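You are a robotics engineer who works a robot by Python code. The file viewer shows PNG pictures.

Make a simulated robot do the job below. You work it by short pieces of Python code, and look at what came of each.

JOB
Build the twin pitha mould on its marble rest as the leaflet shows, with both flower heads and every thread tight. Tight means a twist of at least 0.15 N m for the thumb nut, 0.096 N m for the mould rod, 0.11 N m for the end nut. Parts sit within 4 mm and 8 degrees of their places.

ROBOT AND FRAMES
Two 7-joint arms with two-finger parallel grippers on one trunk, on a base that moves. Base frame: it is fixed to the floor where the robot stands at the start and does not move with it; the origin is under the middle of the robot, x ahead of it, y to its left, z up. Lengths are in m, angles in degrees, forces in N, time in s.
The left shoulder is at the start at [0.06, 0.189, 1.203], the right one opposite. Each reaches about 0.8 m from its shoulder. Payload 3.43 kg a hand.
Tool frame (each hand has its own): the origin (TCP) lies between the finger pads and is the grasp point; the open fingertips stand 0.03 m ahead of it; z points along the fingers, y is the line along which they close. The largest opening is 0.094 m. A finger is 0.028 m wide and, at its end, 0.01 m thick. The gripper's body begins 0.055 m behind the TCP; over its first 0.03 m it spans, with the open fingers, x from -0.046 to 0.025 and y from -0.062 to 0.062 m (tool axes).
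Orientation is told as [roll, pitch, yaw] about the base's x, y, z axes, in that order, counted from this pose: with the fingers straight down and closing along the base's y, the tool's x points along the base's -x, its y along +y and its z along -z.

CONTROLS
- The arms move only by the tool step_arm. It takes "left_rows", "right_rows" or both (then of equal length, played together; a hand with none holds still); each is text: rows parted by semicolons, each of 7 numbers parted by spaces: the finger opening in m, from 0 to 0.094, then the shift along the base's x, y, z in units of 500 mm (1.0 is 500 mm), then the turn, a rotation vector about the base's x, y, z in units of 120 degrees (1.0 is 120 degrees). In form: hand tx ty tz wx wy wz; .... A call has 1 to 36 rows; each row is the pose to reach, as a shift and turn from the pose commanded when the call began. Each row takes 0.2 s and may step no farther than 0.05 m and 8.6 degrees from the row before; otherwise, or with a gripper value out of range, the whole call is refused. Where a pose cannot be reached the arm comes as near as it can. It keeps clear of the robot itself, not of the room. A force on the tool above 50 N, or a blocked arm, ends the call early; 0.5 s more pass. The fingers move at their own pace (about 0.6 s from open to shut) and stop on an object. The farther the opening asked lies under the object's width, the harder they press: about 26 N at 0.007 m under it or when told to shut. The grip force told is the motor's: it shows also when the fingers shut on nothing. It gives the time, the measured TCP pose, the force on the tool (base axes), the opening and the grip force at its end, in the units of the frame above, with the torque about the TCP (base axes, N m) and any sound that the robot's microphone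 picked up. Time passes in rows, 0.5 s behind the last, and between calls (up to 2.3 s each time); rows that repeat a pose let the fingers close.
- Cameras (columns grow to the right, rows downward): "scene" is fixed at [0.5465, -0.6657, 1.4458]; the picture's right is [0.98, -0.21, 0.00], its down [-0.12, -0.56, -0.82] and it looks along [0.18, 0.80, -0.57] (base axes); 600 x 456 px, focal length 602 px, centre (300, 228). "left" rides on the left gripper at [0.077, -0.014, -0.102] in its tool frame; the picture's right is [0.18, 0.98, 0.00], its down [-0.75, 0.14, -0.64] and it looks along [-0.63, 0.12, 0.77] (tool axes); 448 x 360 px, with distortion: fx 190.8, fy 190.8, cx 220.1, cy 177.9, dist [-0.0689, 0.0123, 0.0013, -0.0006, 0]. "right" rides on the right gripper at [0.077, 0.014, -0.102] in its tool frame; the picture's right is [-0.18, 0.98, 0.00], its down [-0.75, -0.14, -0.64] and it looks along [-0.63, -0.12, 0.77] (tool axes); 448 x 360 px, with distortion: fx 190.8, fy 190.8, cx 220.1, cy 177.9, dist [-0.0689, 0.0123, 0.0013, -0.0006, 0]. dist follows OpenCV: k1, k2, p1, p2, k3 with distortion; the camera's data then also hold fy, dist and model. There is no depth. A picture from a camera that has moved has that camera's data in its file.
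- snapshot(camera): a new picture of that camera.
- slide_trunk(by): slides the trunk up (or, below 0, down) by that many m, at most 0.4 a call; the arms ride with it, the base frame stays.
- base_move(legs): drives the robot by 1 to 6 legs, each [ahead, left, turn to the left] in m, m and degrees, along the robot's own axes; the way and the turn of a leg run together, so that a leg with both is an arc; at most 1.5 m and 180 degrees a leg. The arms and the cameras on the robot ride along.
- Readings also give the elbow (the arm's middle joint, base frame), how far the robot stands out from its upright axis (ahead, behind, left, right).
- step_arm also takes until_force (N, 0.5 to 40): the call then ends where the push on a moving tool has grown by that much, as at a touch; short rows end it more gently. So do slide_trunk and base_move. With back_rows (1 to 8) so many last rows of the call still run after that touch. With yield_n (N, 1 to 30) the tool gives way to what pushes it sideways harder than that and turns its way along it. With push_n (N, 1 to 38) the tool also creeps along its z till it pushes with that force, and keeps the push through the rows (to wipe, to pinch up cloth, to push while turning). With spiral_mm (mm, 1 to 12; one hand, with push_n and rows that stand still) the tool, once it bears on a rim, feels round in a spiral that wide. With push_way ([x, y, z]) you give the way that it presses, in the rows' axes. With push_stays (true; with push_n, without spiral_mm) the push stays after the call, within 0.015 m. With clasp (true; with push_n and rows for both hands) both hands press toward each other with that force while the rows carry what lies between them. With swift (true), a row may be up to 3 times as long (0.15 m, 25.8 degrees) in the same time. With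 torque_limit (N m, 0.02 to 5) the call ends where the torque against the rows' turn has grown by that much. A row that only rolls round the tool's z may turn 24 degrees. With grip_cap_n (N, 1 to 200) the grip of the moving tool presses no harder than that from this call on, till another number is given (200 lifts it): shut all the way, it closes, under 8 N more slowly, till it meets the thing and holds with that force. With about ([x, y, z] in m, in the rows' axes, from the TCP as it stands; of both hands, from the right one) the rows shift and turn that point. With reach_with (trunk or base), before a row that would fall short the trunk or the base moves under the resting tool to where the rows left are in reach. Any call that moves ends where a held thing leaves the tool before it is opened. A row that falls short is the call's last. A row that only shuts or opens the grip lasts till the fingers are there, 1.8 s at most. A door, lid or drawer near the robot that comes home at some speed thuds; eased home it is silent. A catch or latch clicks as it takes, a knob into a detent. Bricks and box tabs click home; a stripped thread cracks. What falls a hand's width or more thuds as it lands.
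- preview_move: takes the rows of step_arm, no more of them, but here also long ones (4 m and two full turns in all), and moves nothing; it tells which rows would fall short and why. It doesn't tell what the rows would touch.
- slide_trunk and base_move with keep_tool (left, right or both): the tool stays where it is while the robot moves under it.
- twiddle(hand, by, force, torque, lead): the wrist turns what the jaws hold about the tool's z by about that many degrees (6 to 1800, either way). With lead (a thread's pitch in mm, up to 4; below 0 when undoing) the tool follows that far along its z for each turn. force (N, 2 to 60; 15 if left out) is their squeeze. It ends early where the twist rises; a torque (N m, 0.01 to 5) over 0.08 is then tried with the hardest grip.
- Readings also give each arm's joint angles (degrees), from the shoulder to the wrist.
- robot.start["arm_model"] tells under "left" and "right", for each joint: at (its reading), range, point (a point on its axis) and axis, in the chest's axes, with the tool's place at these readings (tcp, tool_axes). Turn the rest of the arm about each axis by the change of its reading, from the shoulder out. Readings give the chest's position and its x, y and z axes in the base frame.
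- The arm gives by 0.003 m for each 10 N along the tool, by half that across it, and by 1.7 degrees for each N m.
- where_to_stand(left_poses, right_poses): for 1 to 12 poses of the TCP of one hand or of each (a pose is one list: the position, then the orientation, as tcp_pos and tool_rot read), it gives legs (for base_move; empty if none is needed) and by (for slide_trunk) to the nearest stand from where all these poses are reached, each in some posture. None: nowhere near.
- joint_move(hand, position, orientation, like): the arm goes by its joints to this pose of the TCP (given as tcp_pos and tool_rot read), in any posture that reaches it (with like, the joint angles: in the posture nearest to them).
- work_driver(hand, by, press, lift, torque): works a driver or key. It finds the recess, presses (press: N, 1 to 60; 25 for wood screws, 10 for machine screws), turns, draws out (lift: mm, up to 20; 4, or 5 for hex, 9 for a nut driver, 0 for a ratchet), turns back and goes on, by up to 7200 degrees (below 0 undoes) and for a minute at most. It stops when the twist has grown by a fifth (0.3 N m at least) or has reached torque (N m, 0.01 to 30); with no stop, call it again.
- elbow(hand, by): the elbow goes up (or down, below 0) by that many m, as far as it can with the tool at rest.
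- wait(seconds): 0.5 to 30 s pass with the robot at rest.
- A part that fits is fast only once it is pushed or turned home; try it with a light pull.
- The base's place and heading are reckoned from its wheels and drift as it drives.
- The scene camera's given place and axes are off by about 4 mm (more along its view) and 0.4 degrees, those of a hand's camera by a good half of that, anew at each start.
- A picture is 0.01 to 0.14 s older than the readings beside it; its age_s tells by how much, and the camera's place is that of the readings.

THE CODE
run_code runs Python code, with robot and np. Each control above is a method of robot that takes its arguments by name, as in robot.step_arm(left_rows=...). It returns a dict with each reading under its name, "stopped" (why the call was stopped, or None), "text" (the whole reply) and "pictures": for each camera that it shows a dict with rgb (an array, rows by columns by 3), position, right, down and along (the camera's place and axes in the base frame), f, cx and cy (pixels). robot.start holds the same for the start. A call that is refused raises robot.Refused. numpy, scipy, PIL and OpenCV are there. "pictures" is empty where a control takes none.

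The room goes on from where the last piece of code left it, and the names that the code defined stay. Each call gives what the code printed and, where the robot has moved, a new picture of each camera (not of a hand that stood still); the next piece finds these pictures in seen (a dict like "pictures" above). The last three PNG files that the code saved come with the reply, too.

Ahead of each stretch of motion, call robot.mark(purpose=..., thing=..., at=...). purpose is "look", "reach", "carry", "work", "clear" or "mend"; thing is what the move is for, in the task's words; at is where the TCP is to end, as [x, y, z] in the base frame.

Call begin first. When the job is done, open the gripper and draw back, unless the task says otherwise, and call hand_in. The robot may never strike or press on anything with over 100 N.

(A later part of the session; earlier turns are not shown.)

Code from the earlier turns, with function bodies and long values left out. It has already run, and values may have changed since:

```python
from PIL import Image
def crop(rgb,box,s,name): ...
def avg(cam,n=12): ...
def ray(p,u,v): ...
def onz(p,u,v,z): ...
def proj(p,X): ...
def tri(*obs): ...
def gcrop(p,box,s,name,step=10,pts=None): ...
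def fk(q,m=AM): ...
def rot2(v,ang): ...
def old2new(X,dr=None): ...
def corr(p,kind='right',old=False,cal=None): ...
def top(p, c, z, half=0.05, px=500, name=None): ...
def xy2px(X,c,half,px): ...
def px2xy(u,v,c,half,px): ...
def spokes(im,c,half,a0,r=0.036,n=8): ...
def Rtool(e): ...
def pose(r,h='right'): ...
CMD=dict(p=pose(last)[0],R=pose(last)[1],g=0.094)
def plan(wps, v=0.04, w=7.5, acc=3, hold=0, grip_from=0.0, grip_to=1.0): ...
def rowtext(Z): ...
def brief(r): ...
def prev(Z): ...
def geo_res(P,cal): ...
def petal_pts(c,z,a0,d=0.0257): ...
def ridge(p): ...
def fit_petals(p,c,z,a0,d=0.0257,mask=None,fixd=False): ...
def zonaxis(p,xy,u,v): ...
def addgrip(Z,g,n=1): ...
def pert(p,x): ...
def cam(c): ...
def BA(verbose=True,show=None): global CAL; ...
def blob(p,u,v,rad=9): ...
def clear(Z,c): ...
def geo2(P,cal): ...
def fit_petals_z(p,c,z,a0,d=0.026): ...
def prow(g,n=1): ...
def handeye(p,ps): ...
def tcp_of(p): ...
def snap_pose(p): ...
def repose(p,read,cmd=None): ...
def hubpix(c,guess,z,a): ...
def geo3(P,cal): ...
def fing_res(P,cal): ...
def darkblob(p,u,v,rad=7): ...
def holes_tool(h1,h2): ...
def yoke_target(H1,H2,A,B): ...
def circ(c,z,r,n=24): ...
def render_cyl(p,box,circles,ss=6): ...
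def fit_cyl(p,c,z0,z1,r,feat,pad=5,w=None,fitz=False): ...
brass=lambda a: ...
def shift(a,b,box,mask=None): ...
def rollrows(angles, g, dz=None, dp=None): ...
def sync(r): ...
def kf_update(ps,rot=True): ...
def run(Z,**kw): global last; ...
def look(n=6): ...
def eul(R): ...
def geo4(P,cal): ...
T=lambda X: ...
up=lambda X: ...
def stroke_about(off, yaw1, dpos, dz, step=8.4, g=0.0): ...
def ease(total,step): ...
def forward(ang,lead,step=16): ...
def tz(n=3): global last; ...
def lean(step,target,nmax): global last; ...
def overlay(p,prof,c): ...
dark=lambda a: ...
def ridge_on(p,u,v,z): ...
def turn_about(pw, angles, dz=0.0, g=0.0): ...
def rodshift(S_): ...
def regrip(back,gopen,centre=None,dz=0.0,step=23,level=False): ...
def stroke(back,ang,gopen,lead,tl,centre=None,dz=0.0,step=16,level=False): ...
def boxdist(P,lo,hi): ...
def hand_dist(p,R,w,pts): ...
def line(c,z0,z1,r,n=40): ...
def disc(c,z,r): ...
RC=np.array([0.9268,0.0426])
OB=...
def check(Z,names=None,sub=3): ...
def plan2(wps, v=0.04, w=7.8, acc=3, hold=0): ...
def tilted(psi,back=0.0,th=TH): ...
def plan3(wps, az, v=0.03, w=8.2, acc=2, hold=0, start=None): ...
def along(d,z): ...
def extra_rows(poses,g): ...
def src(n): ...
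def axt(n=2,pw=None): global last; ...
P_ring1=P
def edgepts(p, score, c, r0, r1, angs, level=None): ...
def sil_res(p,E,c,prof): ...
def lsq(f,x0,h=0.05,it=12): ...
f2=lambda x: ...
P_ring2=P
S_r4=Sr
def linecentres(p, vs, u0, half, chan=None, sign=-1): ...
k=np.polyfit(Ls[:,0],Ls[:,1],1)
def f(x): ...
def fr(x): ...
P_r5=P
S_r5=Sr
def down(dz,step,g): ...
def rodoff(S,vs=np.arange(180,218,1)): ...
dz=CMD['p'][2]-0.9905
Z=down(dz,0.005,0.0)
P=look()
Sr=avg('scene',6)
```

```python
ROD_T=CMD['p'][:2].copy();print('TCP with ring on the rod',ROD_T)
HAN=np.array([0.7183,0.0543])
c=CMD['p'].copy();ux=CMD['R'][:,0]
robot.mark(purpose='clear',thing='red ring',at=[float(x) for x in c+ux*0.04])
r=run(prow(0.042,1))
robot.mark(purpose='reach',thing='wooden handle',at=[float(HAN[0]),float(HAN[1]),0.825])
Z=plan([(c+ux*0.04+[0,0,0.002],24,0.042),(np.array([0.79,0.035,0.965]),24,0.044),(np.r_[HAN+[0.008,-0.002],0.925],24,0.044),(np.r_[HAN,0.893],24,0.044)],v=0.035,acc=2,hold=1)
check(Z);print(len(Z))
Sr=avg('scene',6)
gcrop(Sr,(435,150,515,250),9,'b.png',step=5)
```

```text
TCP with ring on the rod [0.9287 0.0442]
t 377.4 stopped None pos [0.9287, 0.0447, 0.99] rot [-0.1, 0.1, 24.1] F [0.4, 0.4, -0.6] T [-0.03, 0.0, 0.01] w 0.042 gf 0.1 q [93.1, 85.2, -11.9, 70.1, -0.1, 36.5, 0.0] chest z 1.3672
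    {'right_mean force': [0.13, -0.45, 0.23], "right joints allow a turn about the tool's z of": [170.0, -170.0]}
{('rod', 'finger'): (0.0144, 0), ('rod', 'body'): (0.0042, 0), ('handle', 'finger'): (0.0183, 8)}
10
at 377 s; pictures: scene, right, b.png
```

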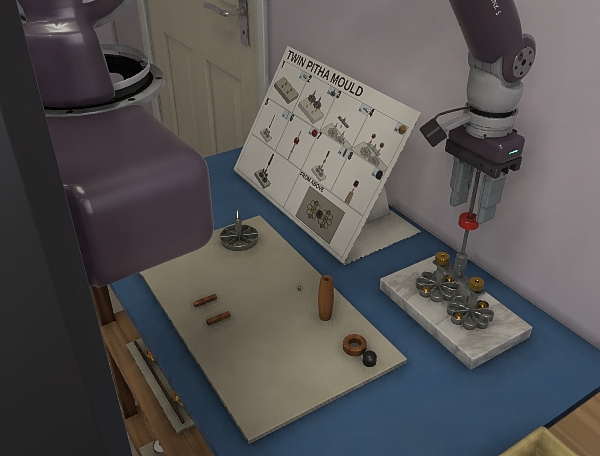

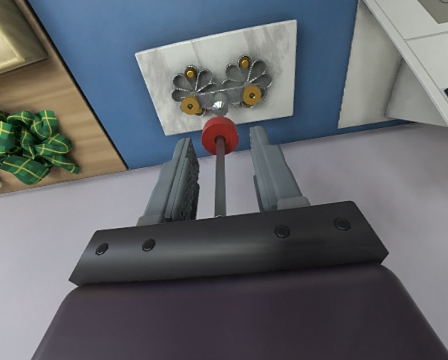

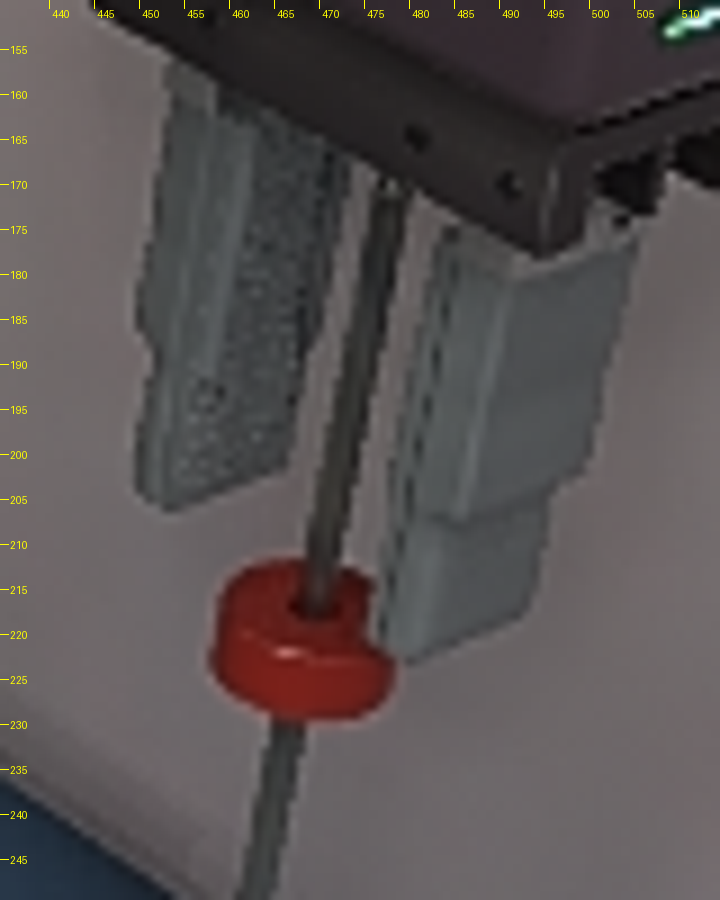

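```python
Z=plan([(c+ux*0.018+[0,0,0.009],24,0.042),(c+ux*0.07+[0,0,0.012],24,0.042),(np.array([0.78,0.035,0.97]),24,0.044),(np.r_[HAN+[0.008,-0.002],0.927],24,0.044),(np.r_[HAN,0.893],24,0.044)],v=0.035,acc=2,hold=1)
check(Z);print(len(Z))
r=run(Z)
P=look();P_h1=P
pts=overlay(P,[(0.8486,0.0095),(0.8486,0.0035),(0.808,0.013),(0.7677,0.0095)],HAN)
gcrop(P,(180,80,265,170),9,'a.png',pts=pts)
Sr=avg('scene',10);S_h1=Sr
gcrop(Sr,(435,150,515,250),9,'b.png',step=5)
```

```text
{('rod', 'finger'): (0.0151, 0), ('rod', 'body'): (0.0065, 0), ('handle', 'finger'): (0.0183, 8)}
10
t 379.8 stopped None pos [0.7182, 0.0527, 0.8944] rot [-0.1, 0.0, 24.1] F [-0.6, -0.1, 0.9] T [-0.02, 0.0, -0.01] w 0.0442 gf 0.0 q [77.0, 79.8, 6.0, 98.0, 0.6, -3.9, 15.6] chest z 1.3665
    {"right joints allow a turn about the tool's z of": [320.0, -190.0]}
at 380 s; pictures: scene, right, a.png, b.png
```

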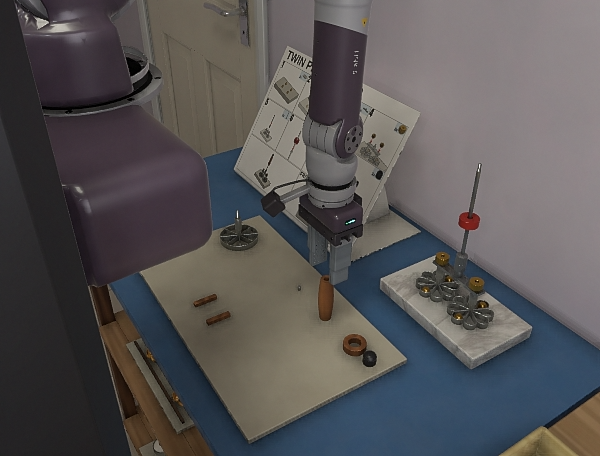

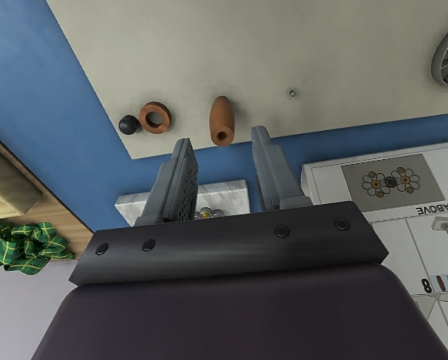

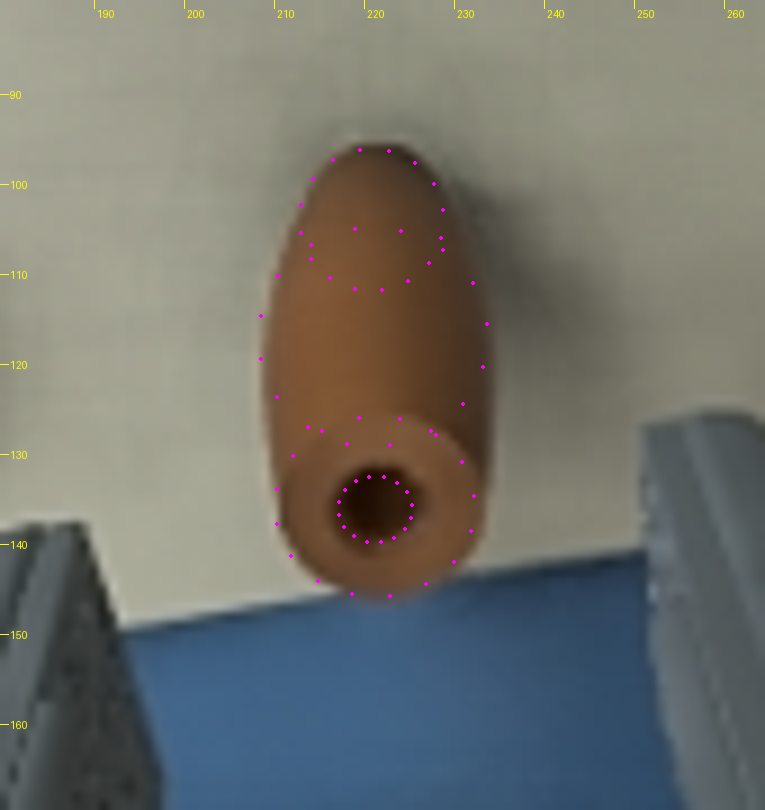

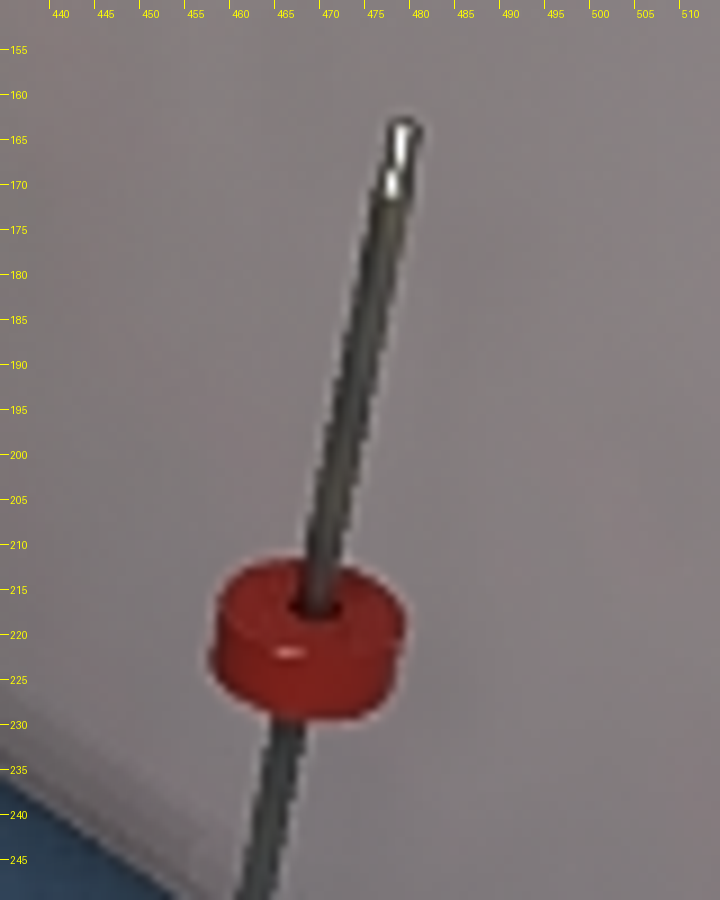

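```python
xy=HAN+(CMD['R']@np.array([0,-0.0005,0]))[:2];print(CMD['p'],xy)
Z=plan([(np.r_[xy,0.86],24,0.042),(np.r_[xy,0.825],24,0.038)],v=0.02,acc=2,hold=1)
r=run(Z)
P=look();P_h2=P
pts=overlay(P,[(0.8486,0.0095),(0.808,0.013),(0.7677,0.0095)],HAN)
gcrop(P,(170,100,280,225),7,'a.png',pts=pts)
```

```text
[0.7183 0.0536 0.8939] [0.7185 0.0538]
t 381.5 stopped None pos [0.7185, 0.0524, 0.8268] rot [0.0, 0.2, 24.0] F [0.4, 1.3, 0.3] T [0.0, -0.02, 0.0] w 0.0377 gf 0.0 q [77.2, 92.7, 5.1, 84.5, -3.5, -2.2, 19.5] chest z 1.3665
    {"right joints allow a turn about the tool's z of": [320.0, -350.0]}
at 382 s; pictures: scene, right, a.png
```

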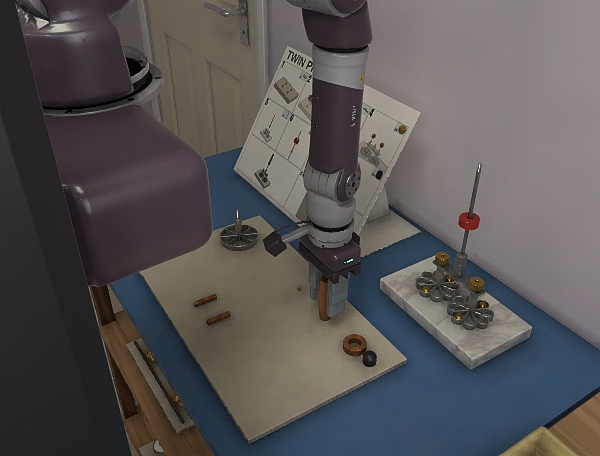

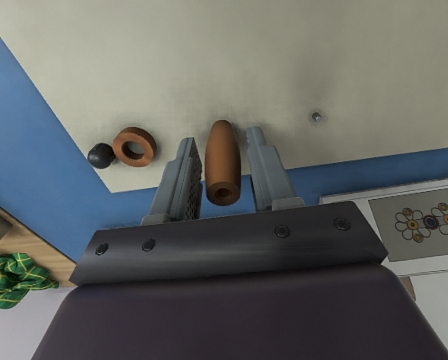

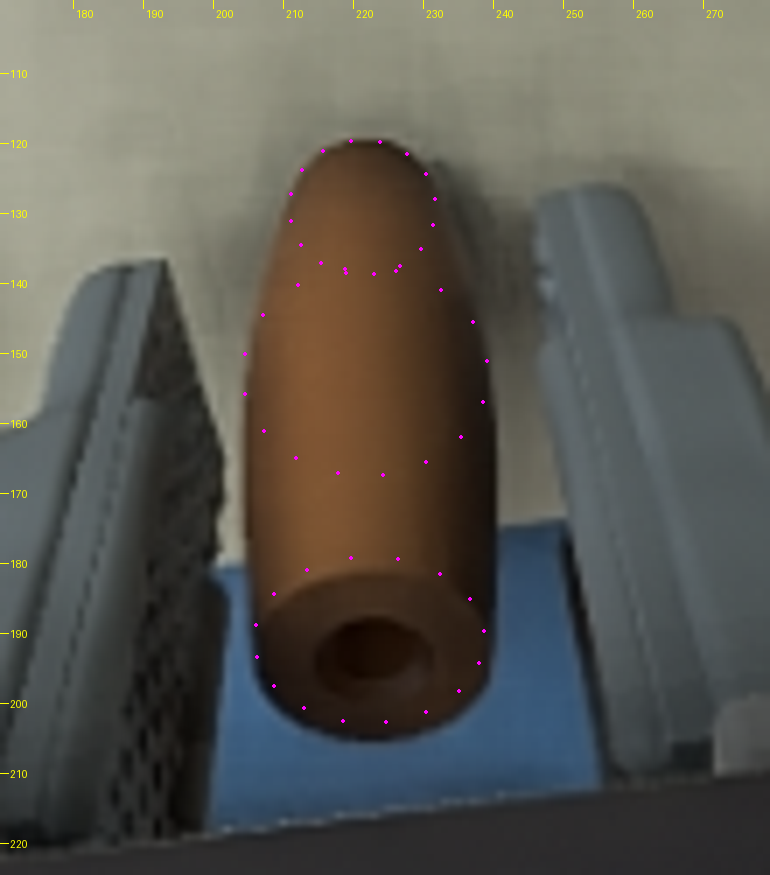

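```python
r=run(prow(0.0,1))
P=look();P_h3=P
print('top shift',shift(P_h2,P_h3,(212,185,234,203)),'bottom shift',shift(P_h2,P_h3,(211,115,232,128)))
pts=overlay(P,[(0.8486,0.0095),(0.808,0.013),(0.7677,0.0095)],HAN)
gcrop(P,(170,100,280,225),7,'a.png',pts=pts)
Sr=avg('scene',8)
gcrop(Sr,(290,250,390,380),7,'b.png')
```

```text
t 382.1 stopped None pos [0.7187, 0.0525, 0.8267] rot [0.0, 0.3, 24.0] F [-0.4, -0.1, 0.9] T [0.02, 0.0, -0.01] w 0.0239 gf 26.5 q [77.2, 92.7, 5.1, 84.3, -3.2, -2.0, 19.2] chest z 1.3665
    {'right_mean force': [0.05, 0.05, -0.03], "right joints allow a turn about the tool's z of": [320.0, -350.0]}
top shift [-0.1496  0.7197] bottom shift [-0.041   0.0684]
at 382 s; pictures: scene, right, a.png, b.png
```

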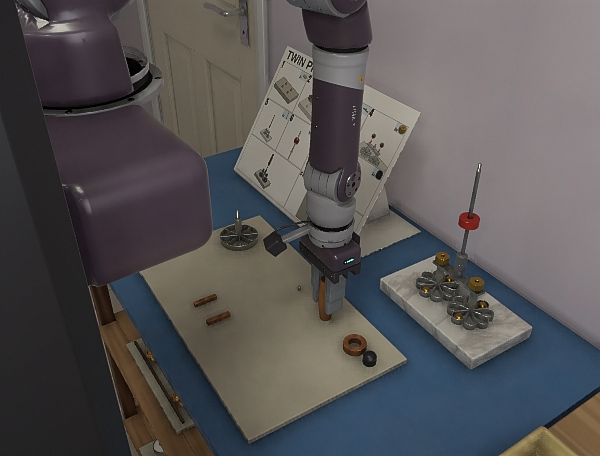

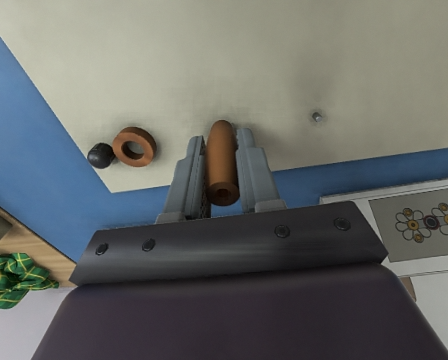

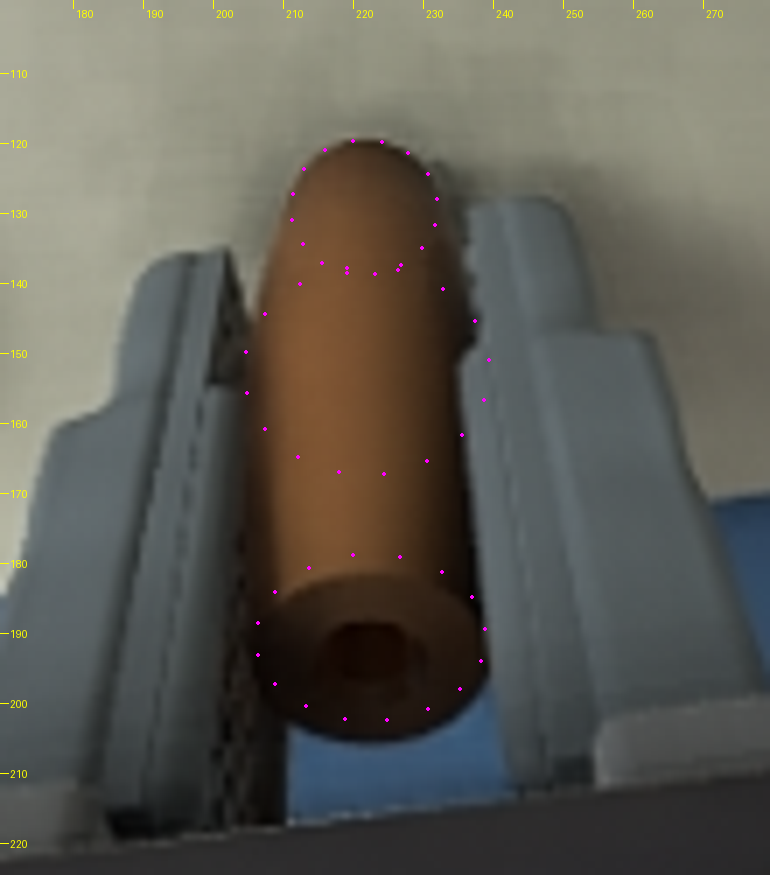

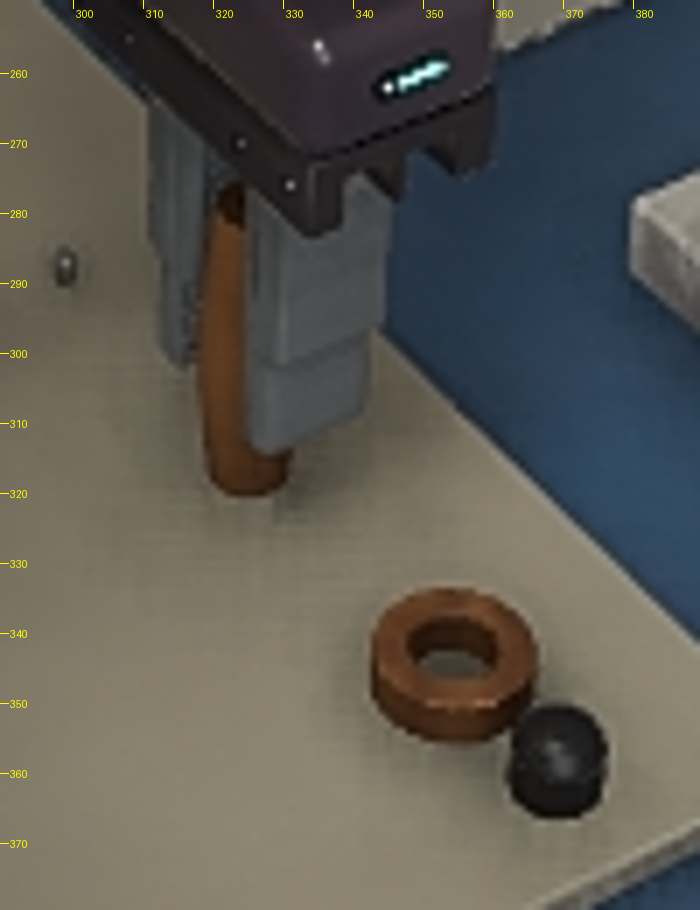

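```python
c=CMD['p'].copy();HB=c[2]-0.7677;print(HB)
xy=np.array([0.9284,0.0441])
Z=plan([(c+[0,0,0.04],24,0.0),(np.array([0.76,0.05,1.02]),24,0.0),(np.array([0.855,0.046,1.122]),24,0.0),(np.r_[xy,1.120],24,0.0)],v=0.04,acc=3,hold=1)
print(len(Z));prev(Z);print(np.round(Z[:,:3],3)[-7:])
robot.mark(purpose='carry',thing='wooden handle',at=[float(xy[0]),float(xy[1]),1.008])
r=run(Z)
P=look();P_h4=P
print('top shift',shift(P_h3,P_h4,(212,185,234,200)))
gcrop(P,(170,70,280,215),6,'a.png')
Sr=avg('scene',10);S_h4=Sr
print(rodoff(Sr,np.arange(176,205)))
gcrop(Sr,(455,100,515,190),10,'b.png',step=5,pts=[(np.polyval(k,v),v) for v in range(110,190,3)])
```

```text
0.05825349283707604
14
14 rows: every row is in reach
[[0.793 0.048 1.077]
 [0.819 0.047 1.105]
 [0.852 0.046 1.122]
 [0.89  0.045 1.122]
 [0.916 0.044 1.121]
 [0.928 0.044 1.12 ]
 [0.928 0.044 1.12 ]]
t 385.3 stopped None pos [0.927, 0.0468, 1.1201] rot [0.0, 0.2, 23.9] F [0.1, 0.0, 0.1] T [0.0, 0.0, 0.01] w 0.0239 gf 26.1 q [93.1, 64.3, -7.7, 78.9, 0.0, 44.6, 0.2] chest z 1.3678
    {"right joints allow a turn about the tool's z of": [170.0, -170.0]}
top shift [-0.3419  0.0117]
(np.float64(-0.05), array([ 0.008, -0.125]))
at 385 s; pictures: scene, right, a.png, b.png
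```

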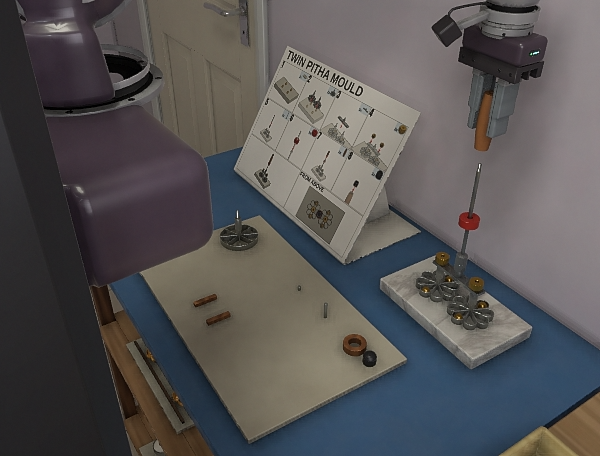

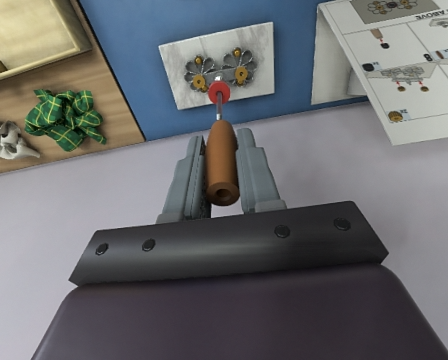

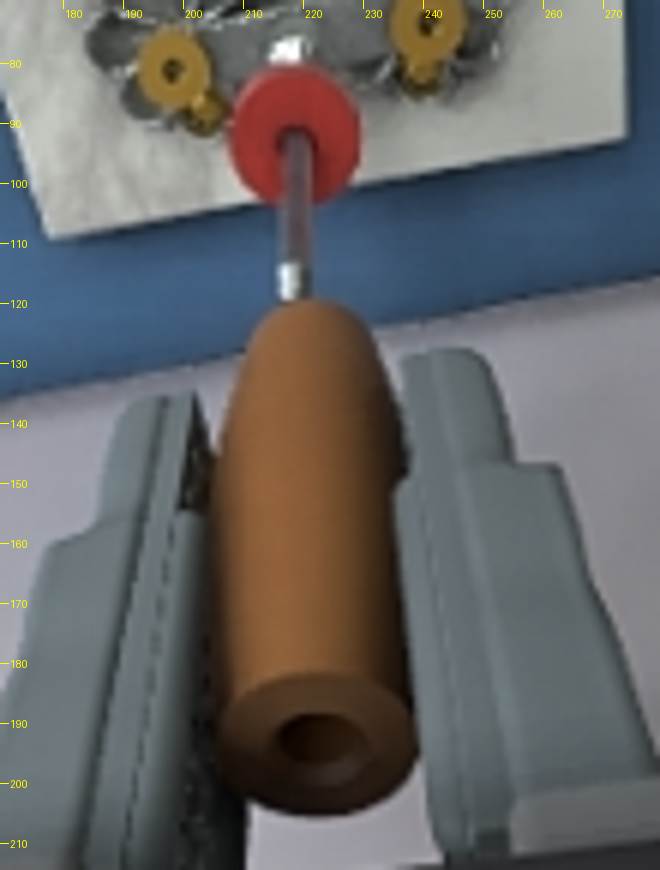

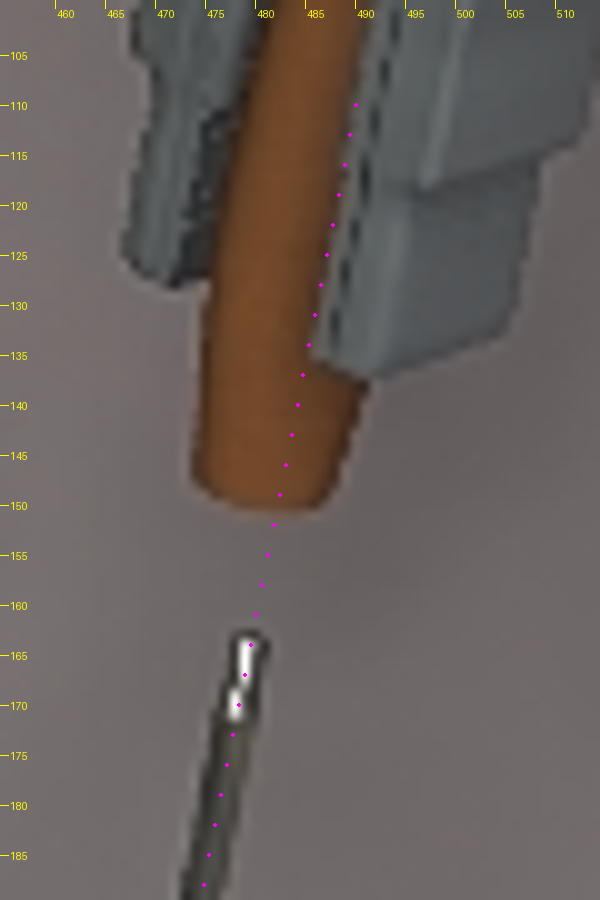

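```python
def fitaxis(Pp,Lh,Sc,Ls_,zr,x0):
    def fr(x):
        c=x[:2]/1000;zs=np.linspace(zr[0],zr[1],80);A=np.c_[np.full(80,c[0]),np.full(80,c[1]),zs]
        uv=proj(Pp,A)-.5;o=np.argsort(uv[:,1]);r1=np.interp(Lh[:,0],uv[o,1],uv[o,0])-Lh[:,1]
        uv=proj(Sc,A)-.5;o=np.argsort(uv[:,1]);r2=np.interp(Ls_[:,0],uv[o,1],uv[o,0])-Ls_[:,1]
        return np.r_[r1,r2]
    return lsq(fr,np.array(x0)*1000)
Sc=corr(S_h4,'scene',True)
rb=lambda im:im[...,0]-im[...,2]*0.8
Lr=linecentres(P,np.arange(106,113),lambda v:218.7,6,chan=rb,sign=1);print(np.round(Lr,2))
Lsr=linecentres(S_h4,np.arange(174,190),lambda v:478-(v-170)*0.205,5)
Lh=linecentres(P,np.arange(123,132),lambda v:221.5,14,chan=rb,sign=1);print(np.round(Lh,2))
Lsh=linecentres(S_h4,np.arange(139,147),lambda v:481.3-(v-145)*0.2,10.5,chan=lambda im:im[...,2],sign=-1);print(np.round(Lsh,2))
xr,e=fitaxis(P,Lr,Sc,Lsr,(0.93,1.05),RC);xh,e2=fitaxis(P,Lh,Sc,Lsh,(1.03,1.16),RC)
print(xr,e,xh,e2,'rod - handle',xr-xh,np.r_[xr-xh,0]@CMD['R'],CMD['p'])
print('hand cam only: ring hole',onz(P,218.8+.5,92.7+.5,0.950),' top hole',onz(P,222.6+.5,193.3+.5,CMD['p'][2]-HB+0.081))
print('handle top in P_h3',onz(P_h3,222.8+.5,193.5+.5,0.8486))
```

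```text
[[106.   218.88   5.35]
 [107.   218.93   5.35]
 [108.   219.03   5.55]
 [109.   219.03   6.05]
 [110.   219.03   5.65]
 [111.   218.95   5.8 ]
 [112.   218.95   5.8 ]]
[[123.   221.05  15.5 ]
 [124.   220.98  17.05]
 [125.   220.9   18.4 ]
 [126.   220.8   18.8 ]
 [127.   220.95  20.3 ]
 [128.   220.9   20.7 ]
 [129.   220.8   20.9 ]
 [130.   220.95  22.  ]
 [131.   221.15  22.3 ]]
[[139.   482.9   16.9 ]
 [140.   482.5   16.1 ]
 [141.   482.43  16.15]
 [142.   482.38  16.05]
 [143.   481.65  15.8 ]
 [144.   481.63  15.75]
 [145.   481.48  15.85]
 [146.   481.05  15.  ]]
[928.0402  43.8992] 0.09840697133434559 [926.315   45.5164] 0.15235083175137162 rod - handle [ 1.7253 -1.6172] [-0.9188 -2.1789 -0.0002] [0.928  0.0454 1.1201]
hand cam only: ring hole [0.9273 0.0433 0.95  ]  top hole [0.9291 0.0468 1.1428]
handle top in P_h3 [0.7201 0.0549 0.8486]
at 385 s; pictures: none, as the robot has not moved
```

```python
xy=CMD['p'][:2]+(xr-xh)/1000
Z=plan([(np.r_[xy,1.103],None,0.0)],v=0.01,acc=2)
r=run(Z)
P=look();P_h5=P;Sr=avg('scene',10);S_h5=Sr;Sc=corr(Sr,'scene',True)
Lr=linecentres(P,np.arange(110,117),lambda v:221,6,chan=rb,sign=1);print(np.round(Lr[:,1],2))
Lsr=linecentres(Sr,np.arange(174,190),lambda v:478-(v-170)*0.205,5)
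Lh=linecentres(P,np.arange(123,132),lambda v:221.5,14,chan=rb,sign=1);print(np.round(Lh[:,1],2))
Lsh=linecentres(Sr,np.arange(150,157),lambda v:481-(v-156)*0.2,10.5,chan=lambda im:im[...,2],sign=-1);print(np.round(Lsh,2))
xr,e=fitaxis(P,Lr,Sc,Lsr,(0.93,1.05),RC);xh,e2=fitaxis(P,Lh,Sc,Lsh,(1.02,1.16),RC)
print(xr,e,xh,e2,'rod - handle',xr-xh,np.r_[xr-xh,0]@CMD['R'],CMD['p'])
gcrop(P,(170,70,280,215),6,'a.png')
gcrop(Sr,(455,110,515,190),10,'b.png',step=5,pts=[(np.polyval(k,v),v) for v in range(110,190,3)])
```

```text
t 386.4 stopped None pos [0.9292, 0.0422, 1.1025] rot [0.0, 0.2, 23.9] F [0.8, 0.5, -0.1] T [0.03, 0.02, -0.02] w 0.0239 gf 25.9 q [93.4, 66.5, -7.1, 77.4, 0.1, 43.3, -0.3] chest z 1.3678
    {"right joints allow a turn about the tool's z of": [170.0, -170.0]}
[221.55 221.53 221.6  221.65 221.58 221.8  221.85]
[221.13 221.03 221.15 221.33 220.7  220.85 220.88 220.75 220.9 ]
[[150.   482.35  15.6 ]
 [151.   483.03  16.95]
 [152.   482.95  16.9 ]
 [153.   482.85  16.7 ]
 [154.   482.53  16.05]
 [155.   482.45  15.9 ]
 [156.   482.33  15.75]]
[928.3849  44.8045] 0.2760200378236323 [929.5339  44.1349] 0.2929452161659597 rod - handle [-1.149   0.6696] [0.7778 1.0788 0.0007] [0.9297 0.0435 1.1024]
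at 386 s; pictures: scene, right, a.png, b.png
```

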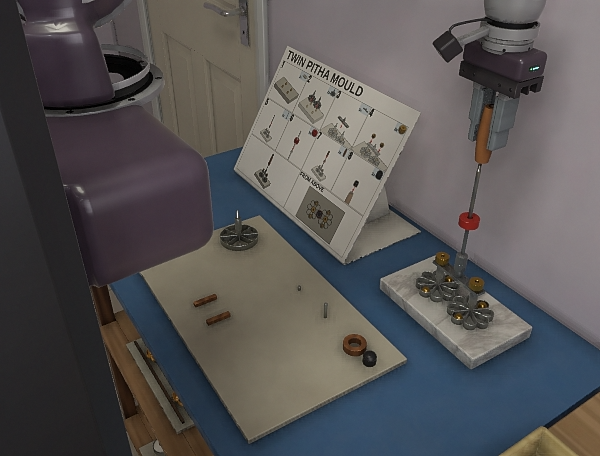

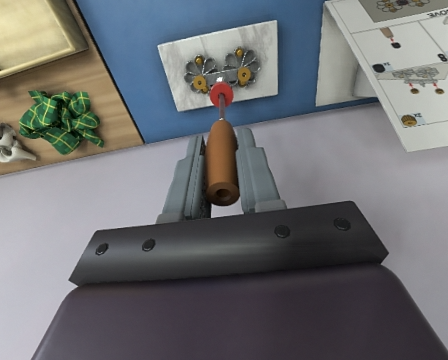

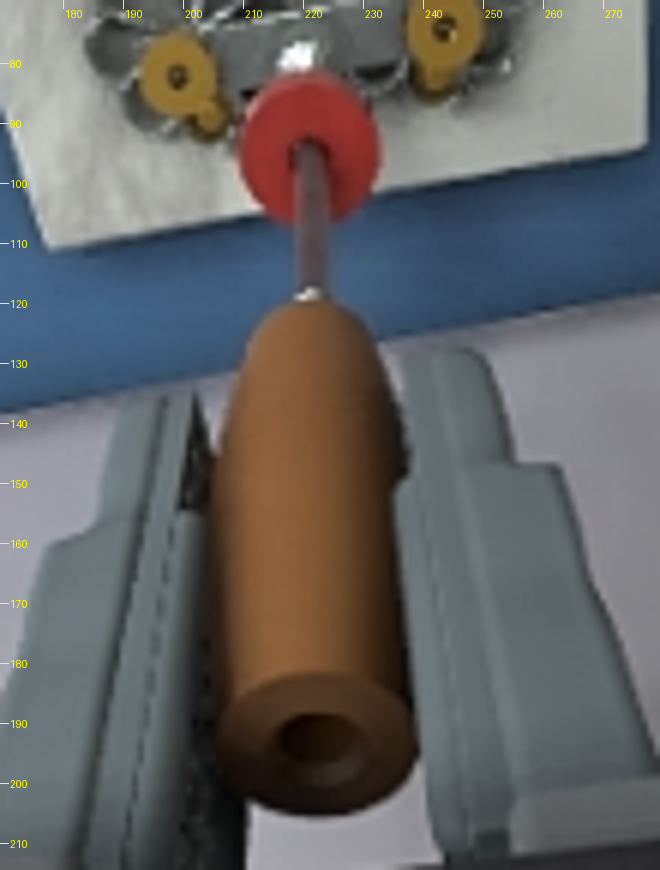

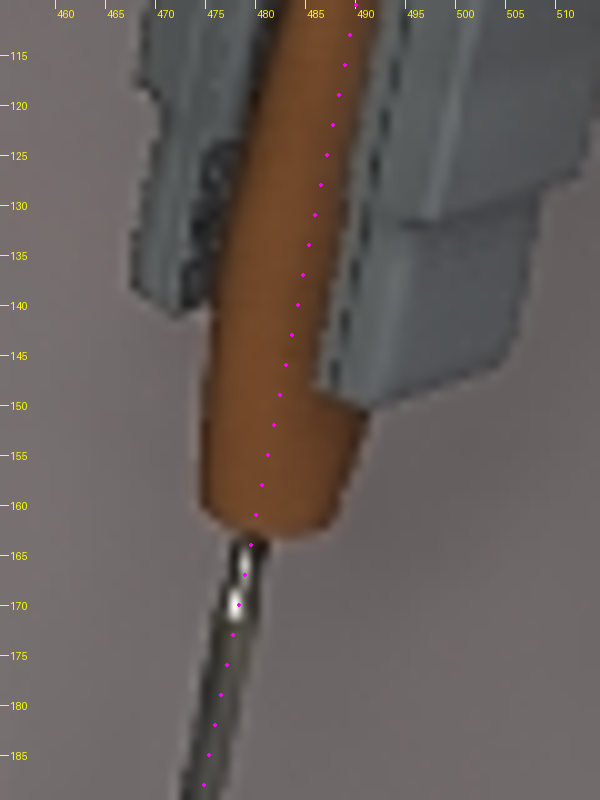

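```python
Z=down(0.026,0.002,0.0);dxy=(xr-xh)/1000*0.85
Z[:,:2]+=dxy*np.minimum(1,np.arange(1,len(Z)+1)/1.0)[:,None]
r=run(Z,until_force=3.5)
P=look();Sr=avg('scene',8);print(rodoff(Sr,np.arange(188,208)))
gcrop(P,(170,70,280,215),6,'a.png')
gcrop(Sr,(450,125,510,215),10,'b.png',step=5,pts=[(np.polyval(k,v),v) for v in range(130,215,3)])
```

```text
t 389.5 stopped None pos [0.929, 0.0437, 1.0781] rot [0.0, 0.2, 23.9] F [0.7, 0.6, 0.0] T [-0.03, 0.05, -0.01] w 0.0239 gf 26.4 q [93.3, 69.2, -6.0, 75.8, 0.1, 41.0, -0.1] chest z 1.3678
    {"right joints allow a turn about the tool's z of": [170.0, -170.0]}
(np.float64(0.0), array([ 0.001, -0.01 ]))
at 389 s; pictures: scene, right, a.png, b.png
```

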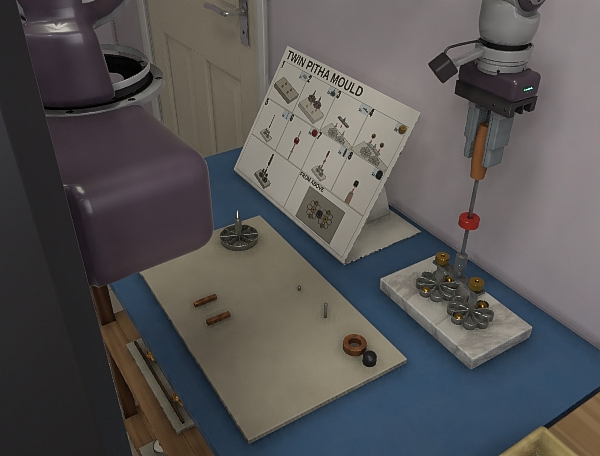

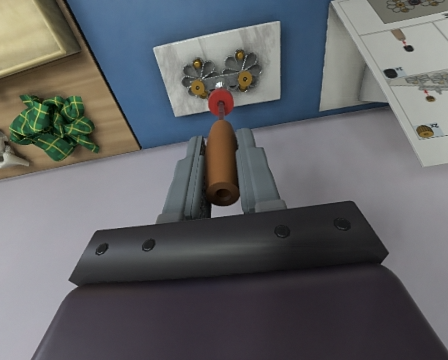

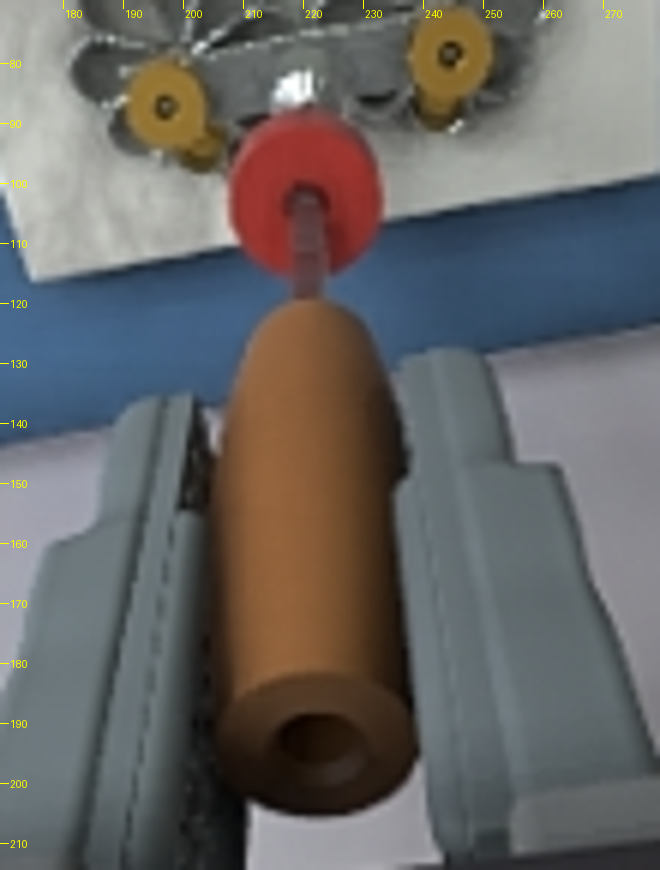

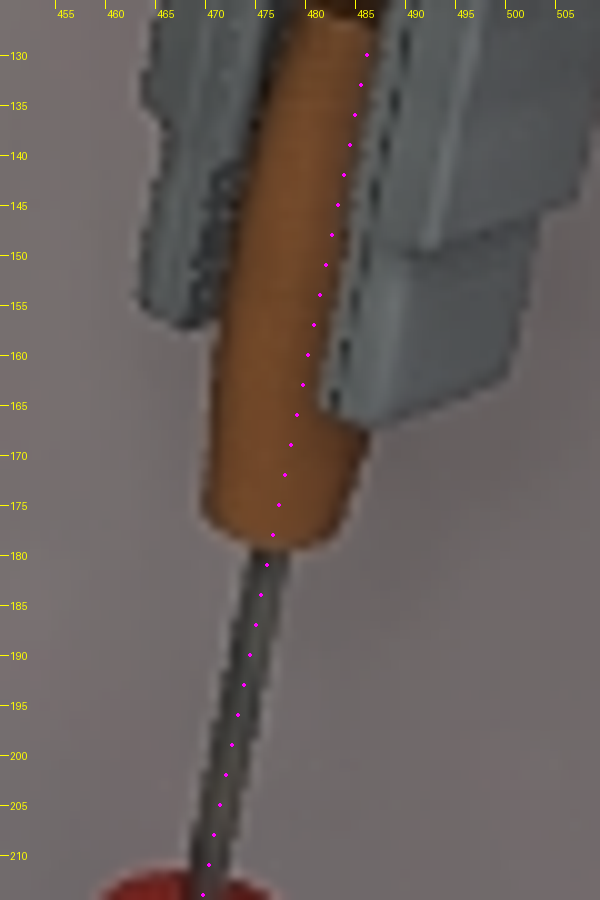

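```python
z0=CMD['p'][2]
zs=np.r_[np.linspace(z0,1.015,14)[1:],np.arange(1.0135,1.002,-0.0015)]
Z=prow(0.0,len(zs));Z[:,2]=zs
r=run(Z,until_force=4.5)
P=look();P_h6=P;Sr=avg('scene',8)
gcrop(P,(170,90,280,225),6,'a.png')
gcrop(Sr,(435,150,515,250),9,'b.png',step=5,pts=[(np.polyval(k,v),v) for v in range(150,250,3)])
```

```text
t 394.1 stopped stopped in row 21 (right hand): the force on the tool changed by as much as was asked; the commanded pose now lies on the row's line, as far along as the tool got pos [0.9279, 0.0451, 1.0066] rot [0.0, 0.3, 23.9] F [-0.7, -0.3, 0.8] T [0.01, 0.02, 0.0] w 0.0239 gf 26.5 q [93.2, 79.0, -4.4, 67.9, 0.0, 37.7, 0.0] chest z 1.3678
    {"right joints allow a turn about the tool's z of": [170.0, -170.0], 'stopped in row 21 (right hand)': "the force on the tool changed by as much as was asked; the commanded pose now lies on the row's line, as far along as the tool got"}
at 394 s; pictures: scene, right, a.png, b.png
```

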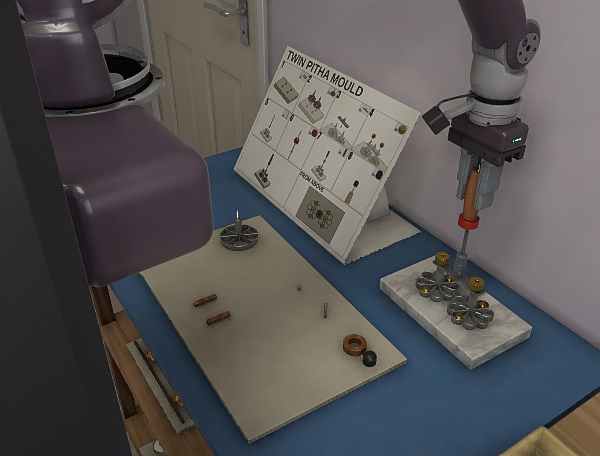

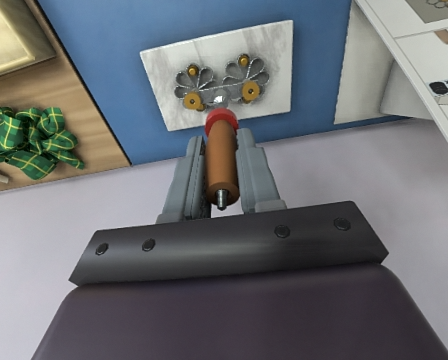

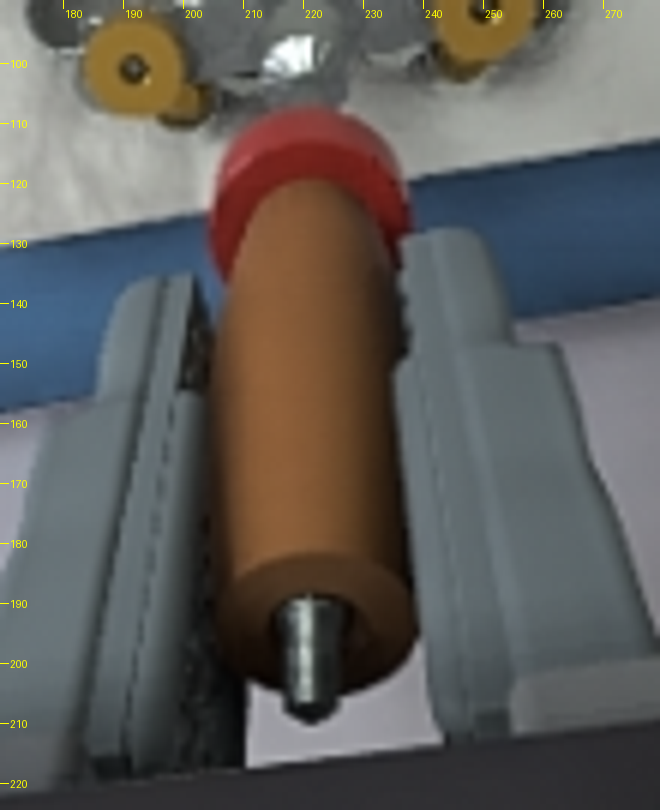

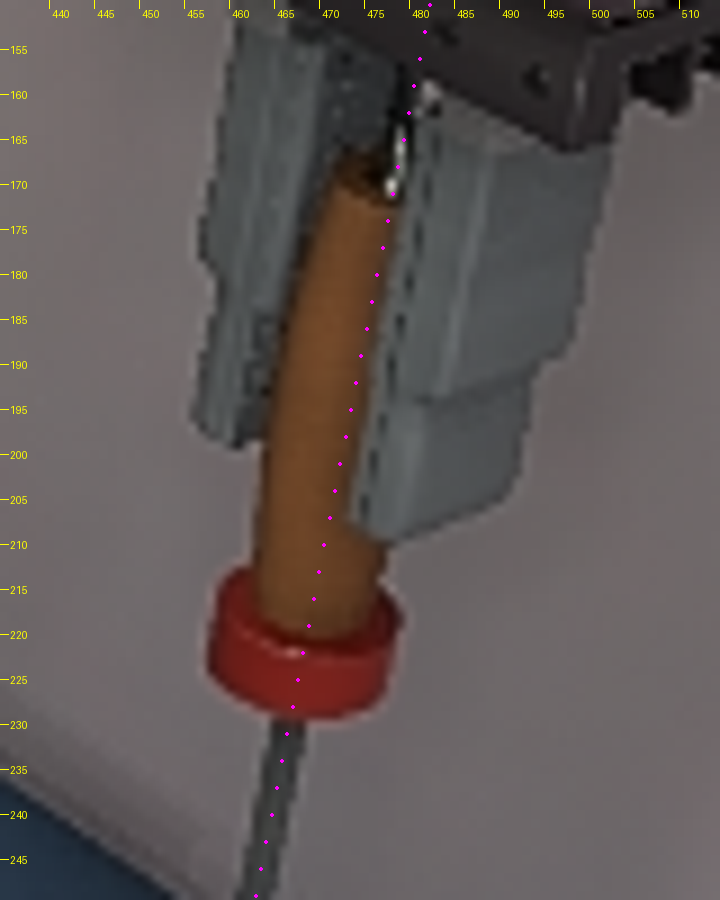

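```python
ROD_T2=CMD['p'].copy();print(ROD_T2)
NUT=np.array([0.7645,-0.0521]);CUP=np.array([0.749,-0.021])
ims=[]
for Pp in (P_ring1,P_ring2,P_h1,P_h2):
    c_=(proj(Pp,np.r_[NUT,0.777])[0]).astype(int)
    ims.append(gcrop(Pp,(c_[0]-25,c_[1]-25,c_[0]+35,c_[1]+25),8,None,step=5,pts=np.vstack([overlay(Pp,[(0.7677,0.01),(0.78,0.01)],NUT),overlay(Pp,[(0.782,0.0175)],CUP)])))
W=Image.new('RGB',(960,800))
for i,im in enumerate(ims): W.paste(im,((i%2)*480,(i//2)*400))
W.save('a.png')
Sr=avg('scene',12);Sc=corr(Sr,'scene',True)
gcrop(Sr,(335,325,390,375),14,'b.png',step=5,pts=np.vstack([overlay(Sc,[(0.7677,0.01),(0.78,0.01)],NUT),overlay(Sc,[(0.782,0.0175)],CUP)]))
```

```text
[0.9284 0.0447 1.0071]
at 394 s; pictures: a.png, b.png
```

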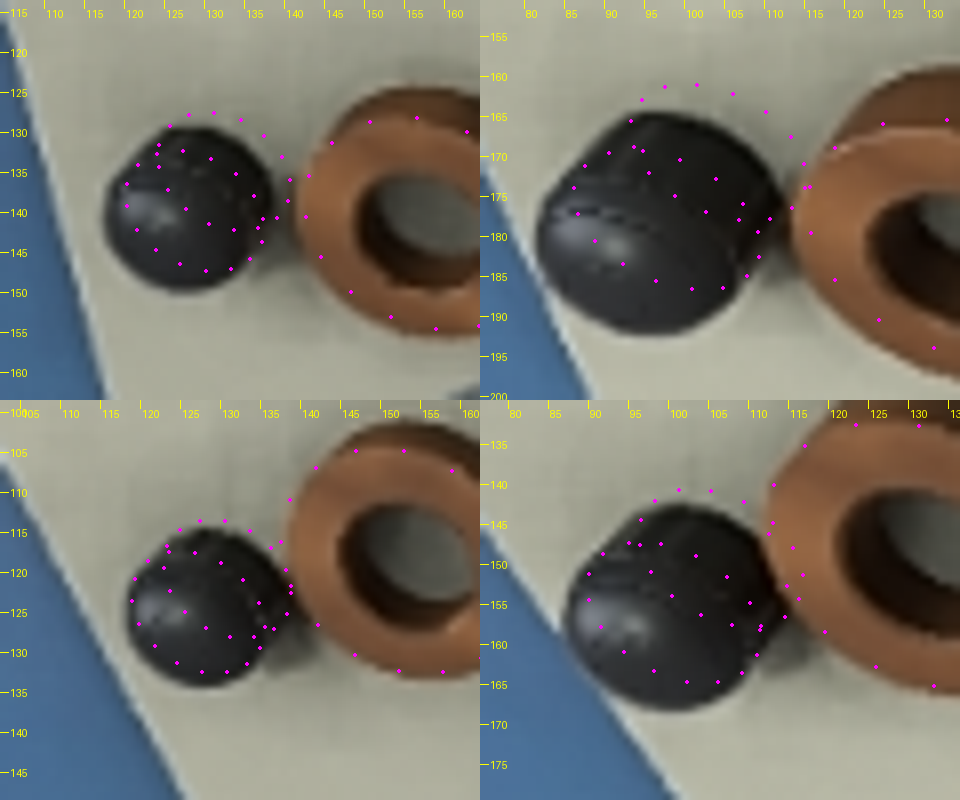

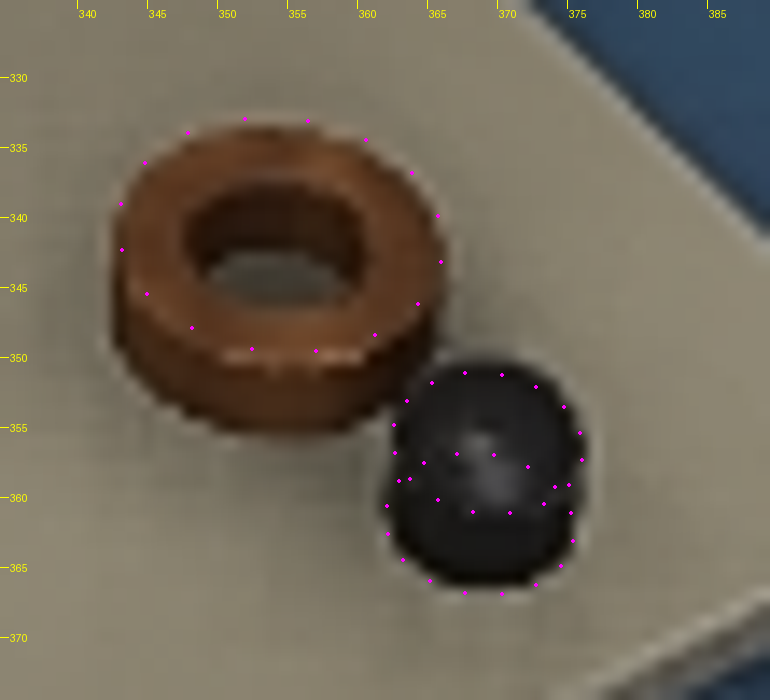

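```python
NUT=np.array([0.7658,-0.0522])
OB['handle']=np.array([[0.9285,0.0445,z,0.013] for z in np.arange(0.95,1.025,0.005)])
c=CMD['p'].copy();ux=CMD['R'][:,0]
g0=CMD['g'];CMD['g']=0.04
Z=plan([(c+ux*0.02+[0,0,0.003],24,0.04),(c+ux*0.06+[0,0,0.003],32,0.04),(np.array([0.81,-0.02,0.96]),72,0.038),(np.r_[NUT+[0.004,0.003],0.89],106,0.036),(np.r_[NUT,0.842],116.5,0.034)],v=0.035,w=8,acc=2,hold=2)
CMD['g']=g0
Z=np.vstack([prow(0.04),Z]);check(Z);prev(Z)
Zd=np.vstack([Z,Z[-1:]]);Zd[-1,2]=0.801;prev(Zd)
robot.mark(purpose='reach',thing='end nut',at=[float(NUT[0]),float(NUT[1]),0.801])
r=run(Z)
P=look();P_n1=P
gcrop(P,(180,90,265,185),9,'a.png',pts=np.vstack([overlay(P,[(0.7677,0.0103),(0.78,0.0103)],NUT),overlay(P,[(0.782,0.0175)],CUP)]))
Sr=avg('scene',10);S_n1=Sr
gcrop(Sr,(435,150,515,250),9,'b.png',step=5,pts=[(np.polyval(k,v),v) for v in range(150,250,3)])
```

```text
{('rod', 'finger'): (0.0002, 0), ('rod', 'body'): (0.0209, 0), ('handle', 'finger'): (-0.0086, 0), ('handle', 'body'): (0.0291, 0)}
17 rows: every row is in reach
18 rows: every row is in reach
t 398.2 stopped None pos [0.7658, -0.0528, 0.8426] rot [0.3, -0.4, 116.2] F [0.3, -0.3, -0.5] T [-0.01, -0.01, -0.01] w 0.034 gf 0.1 q [97.5, 71.0, 46.4, 59.5, 8.0, 3.4, -104.5] chest z 1.3681
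    {'right_mean force': [0.63, -0.07, -0.53], "right joints allow a turn about the tool's z of": [360.0, -70.0]}
at 398 s; pictures: scene, right, a.png, b.png
```

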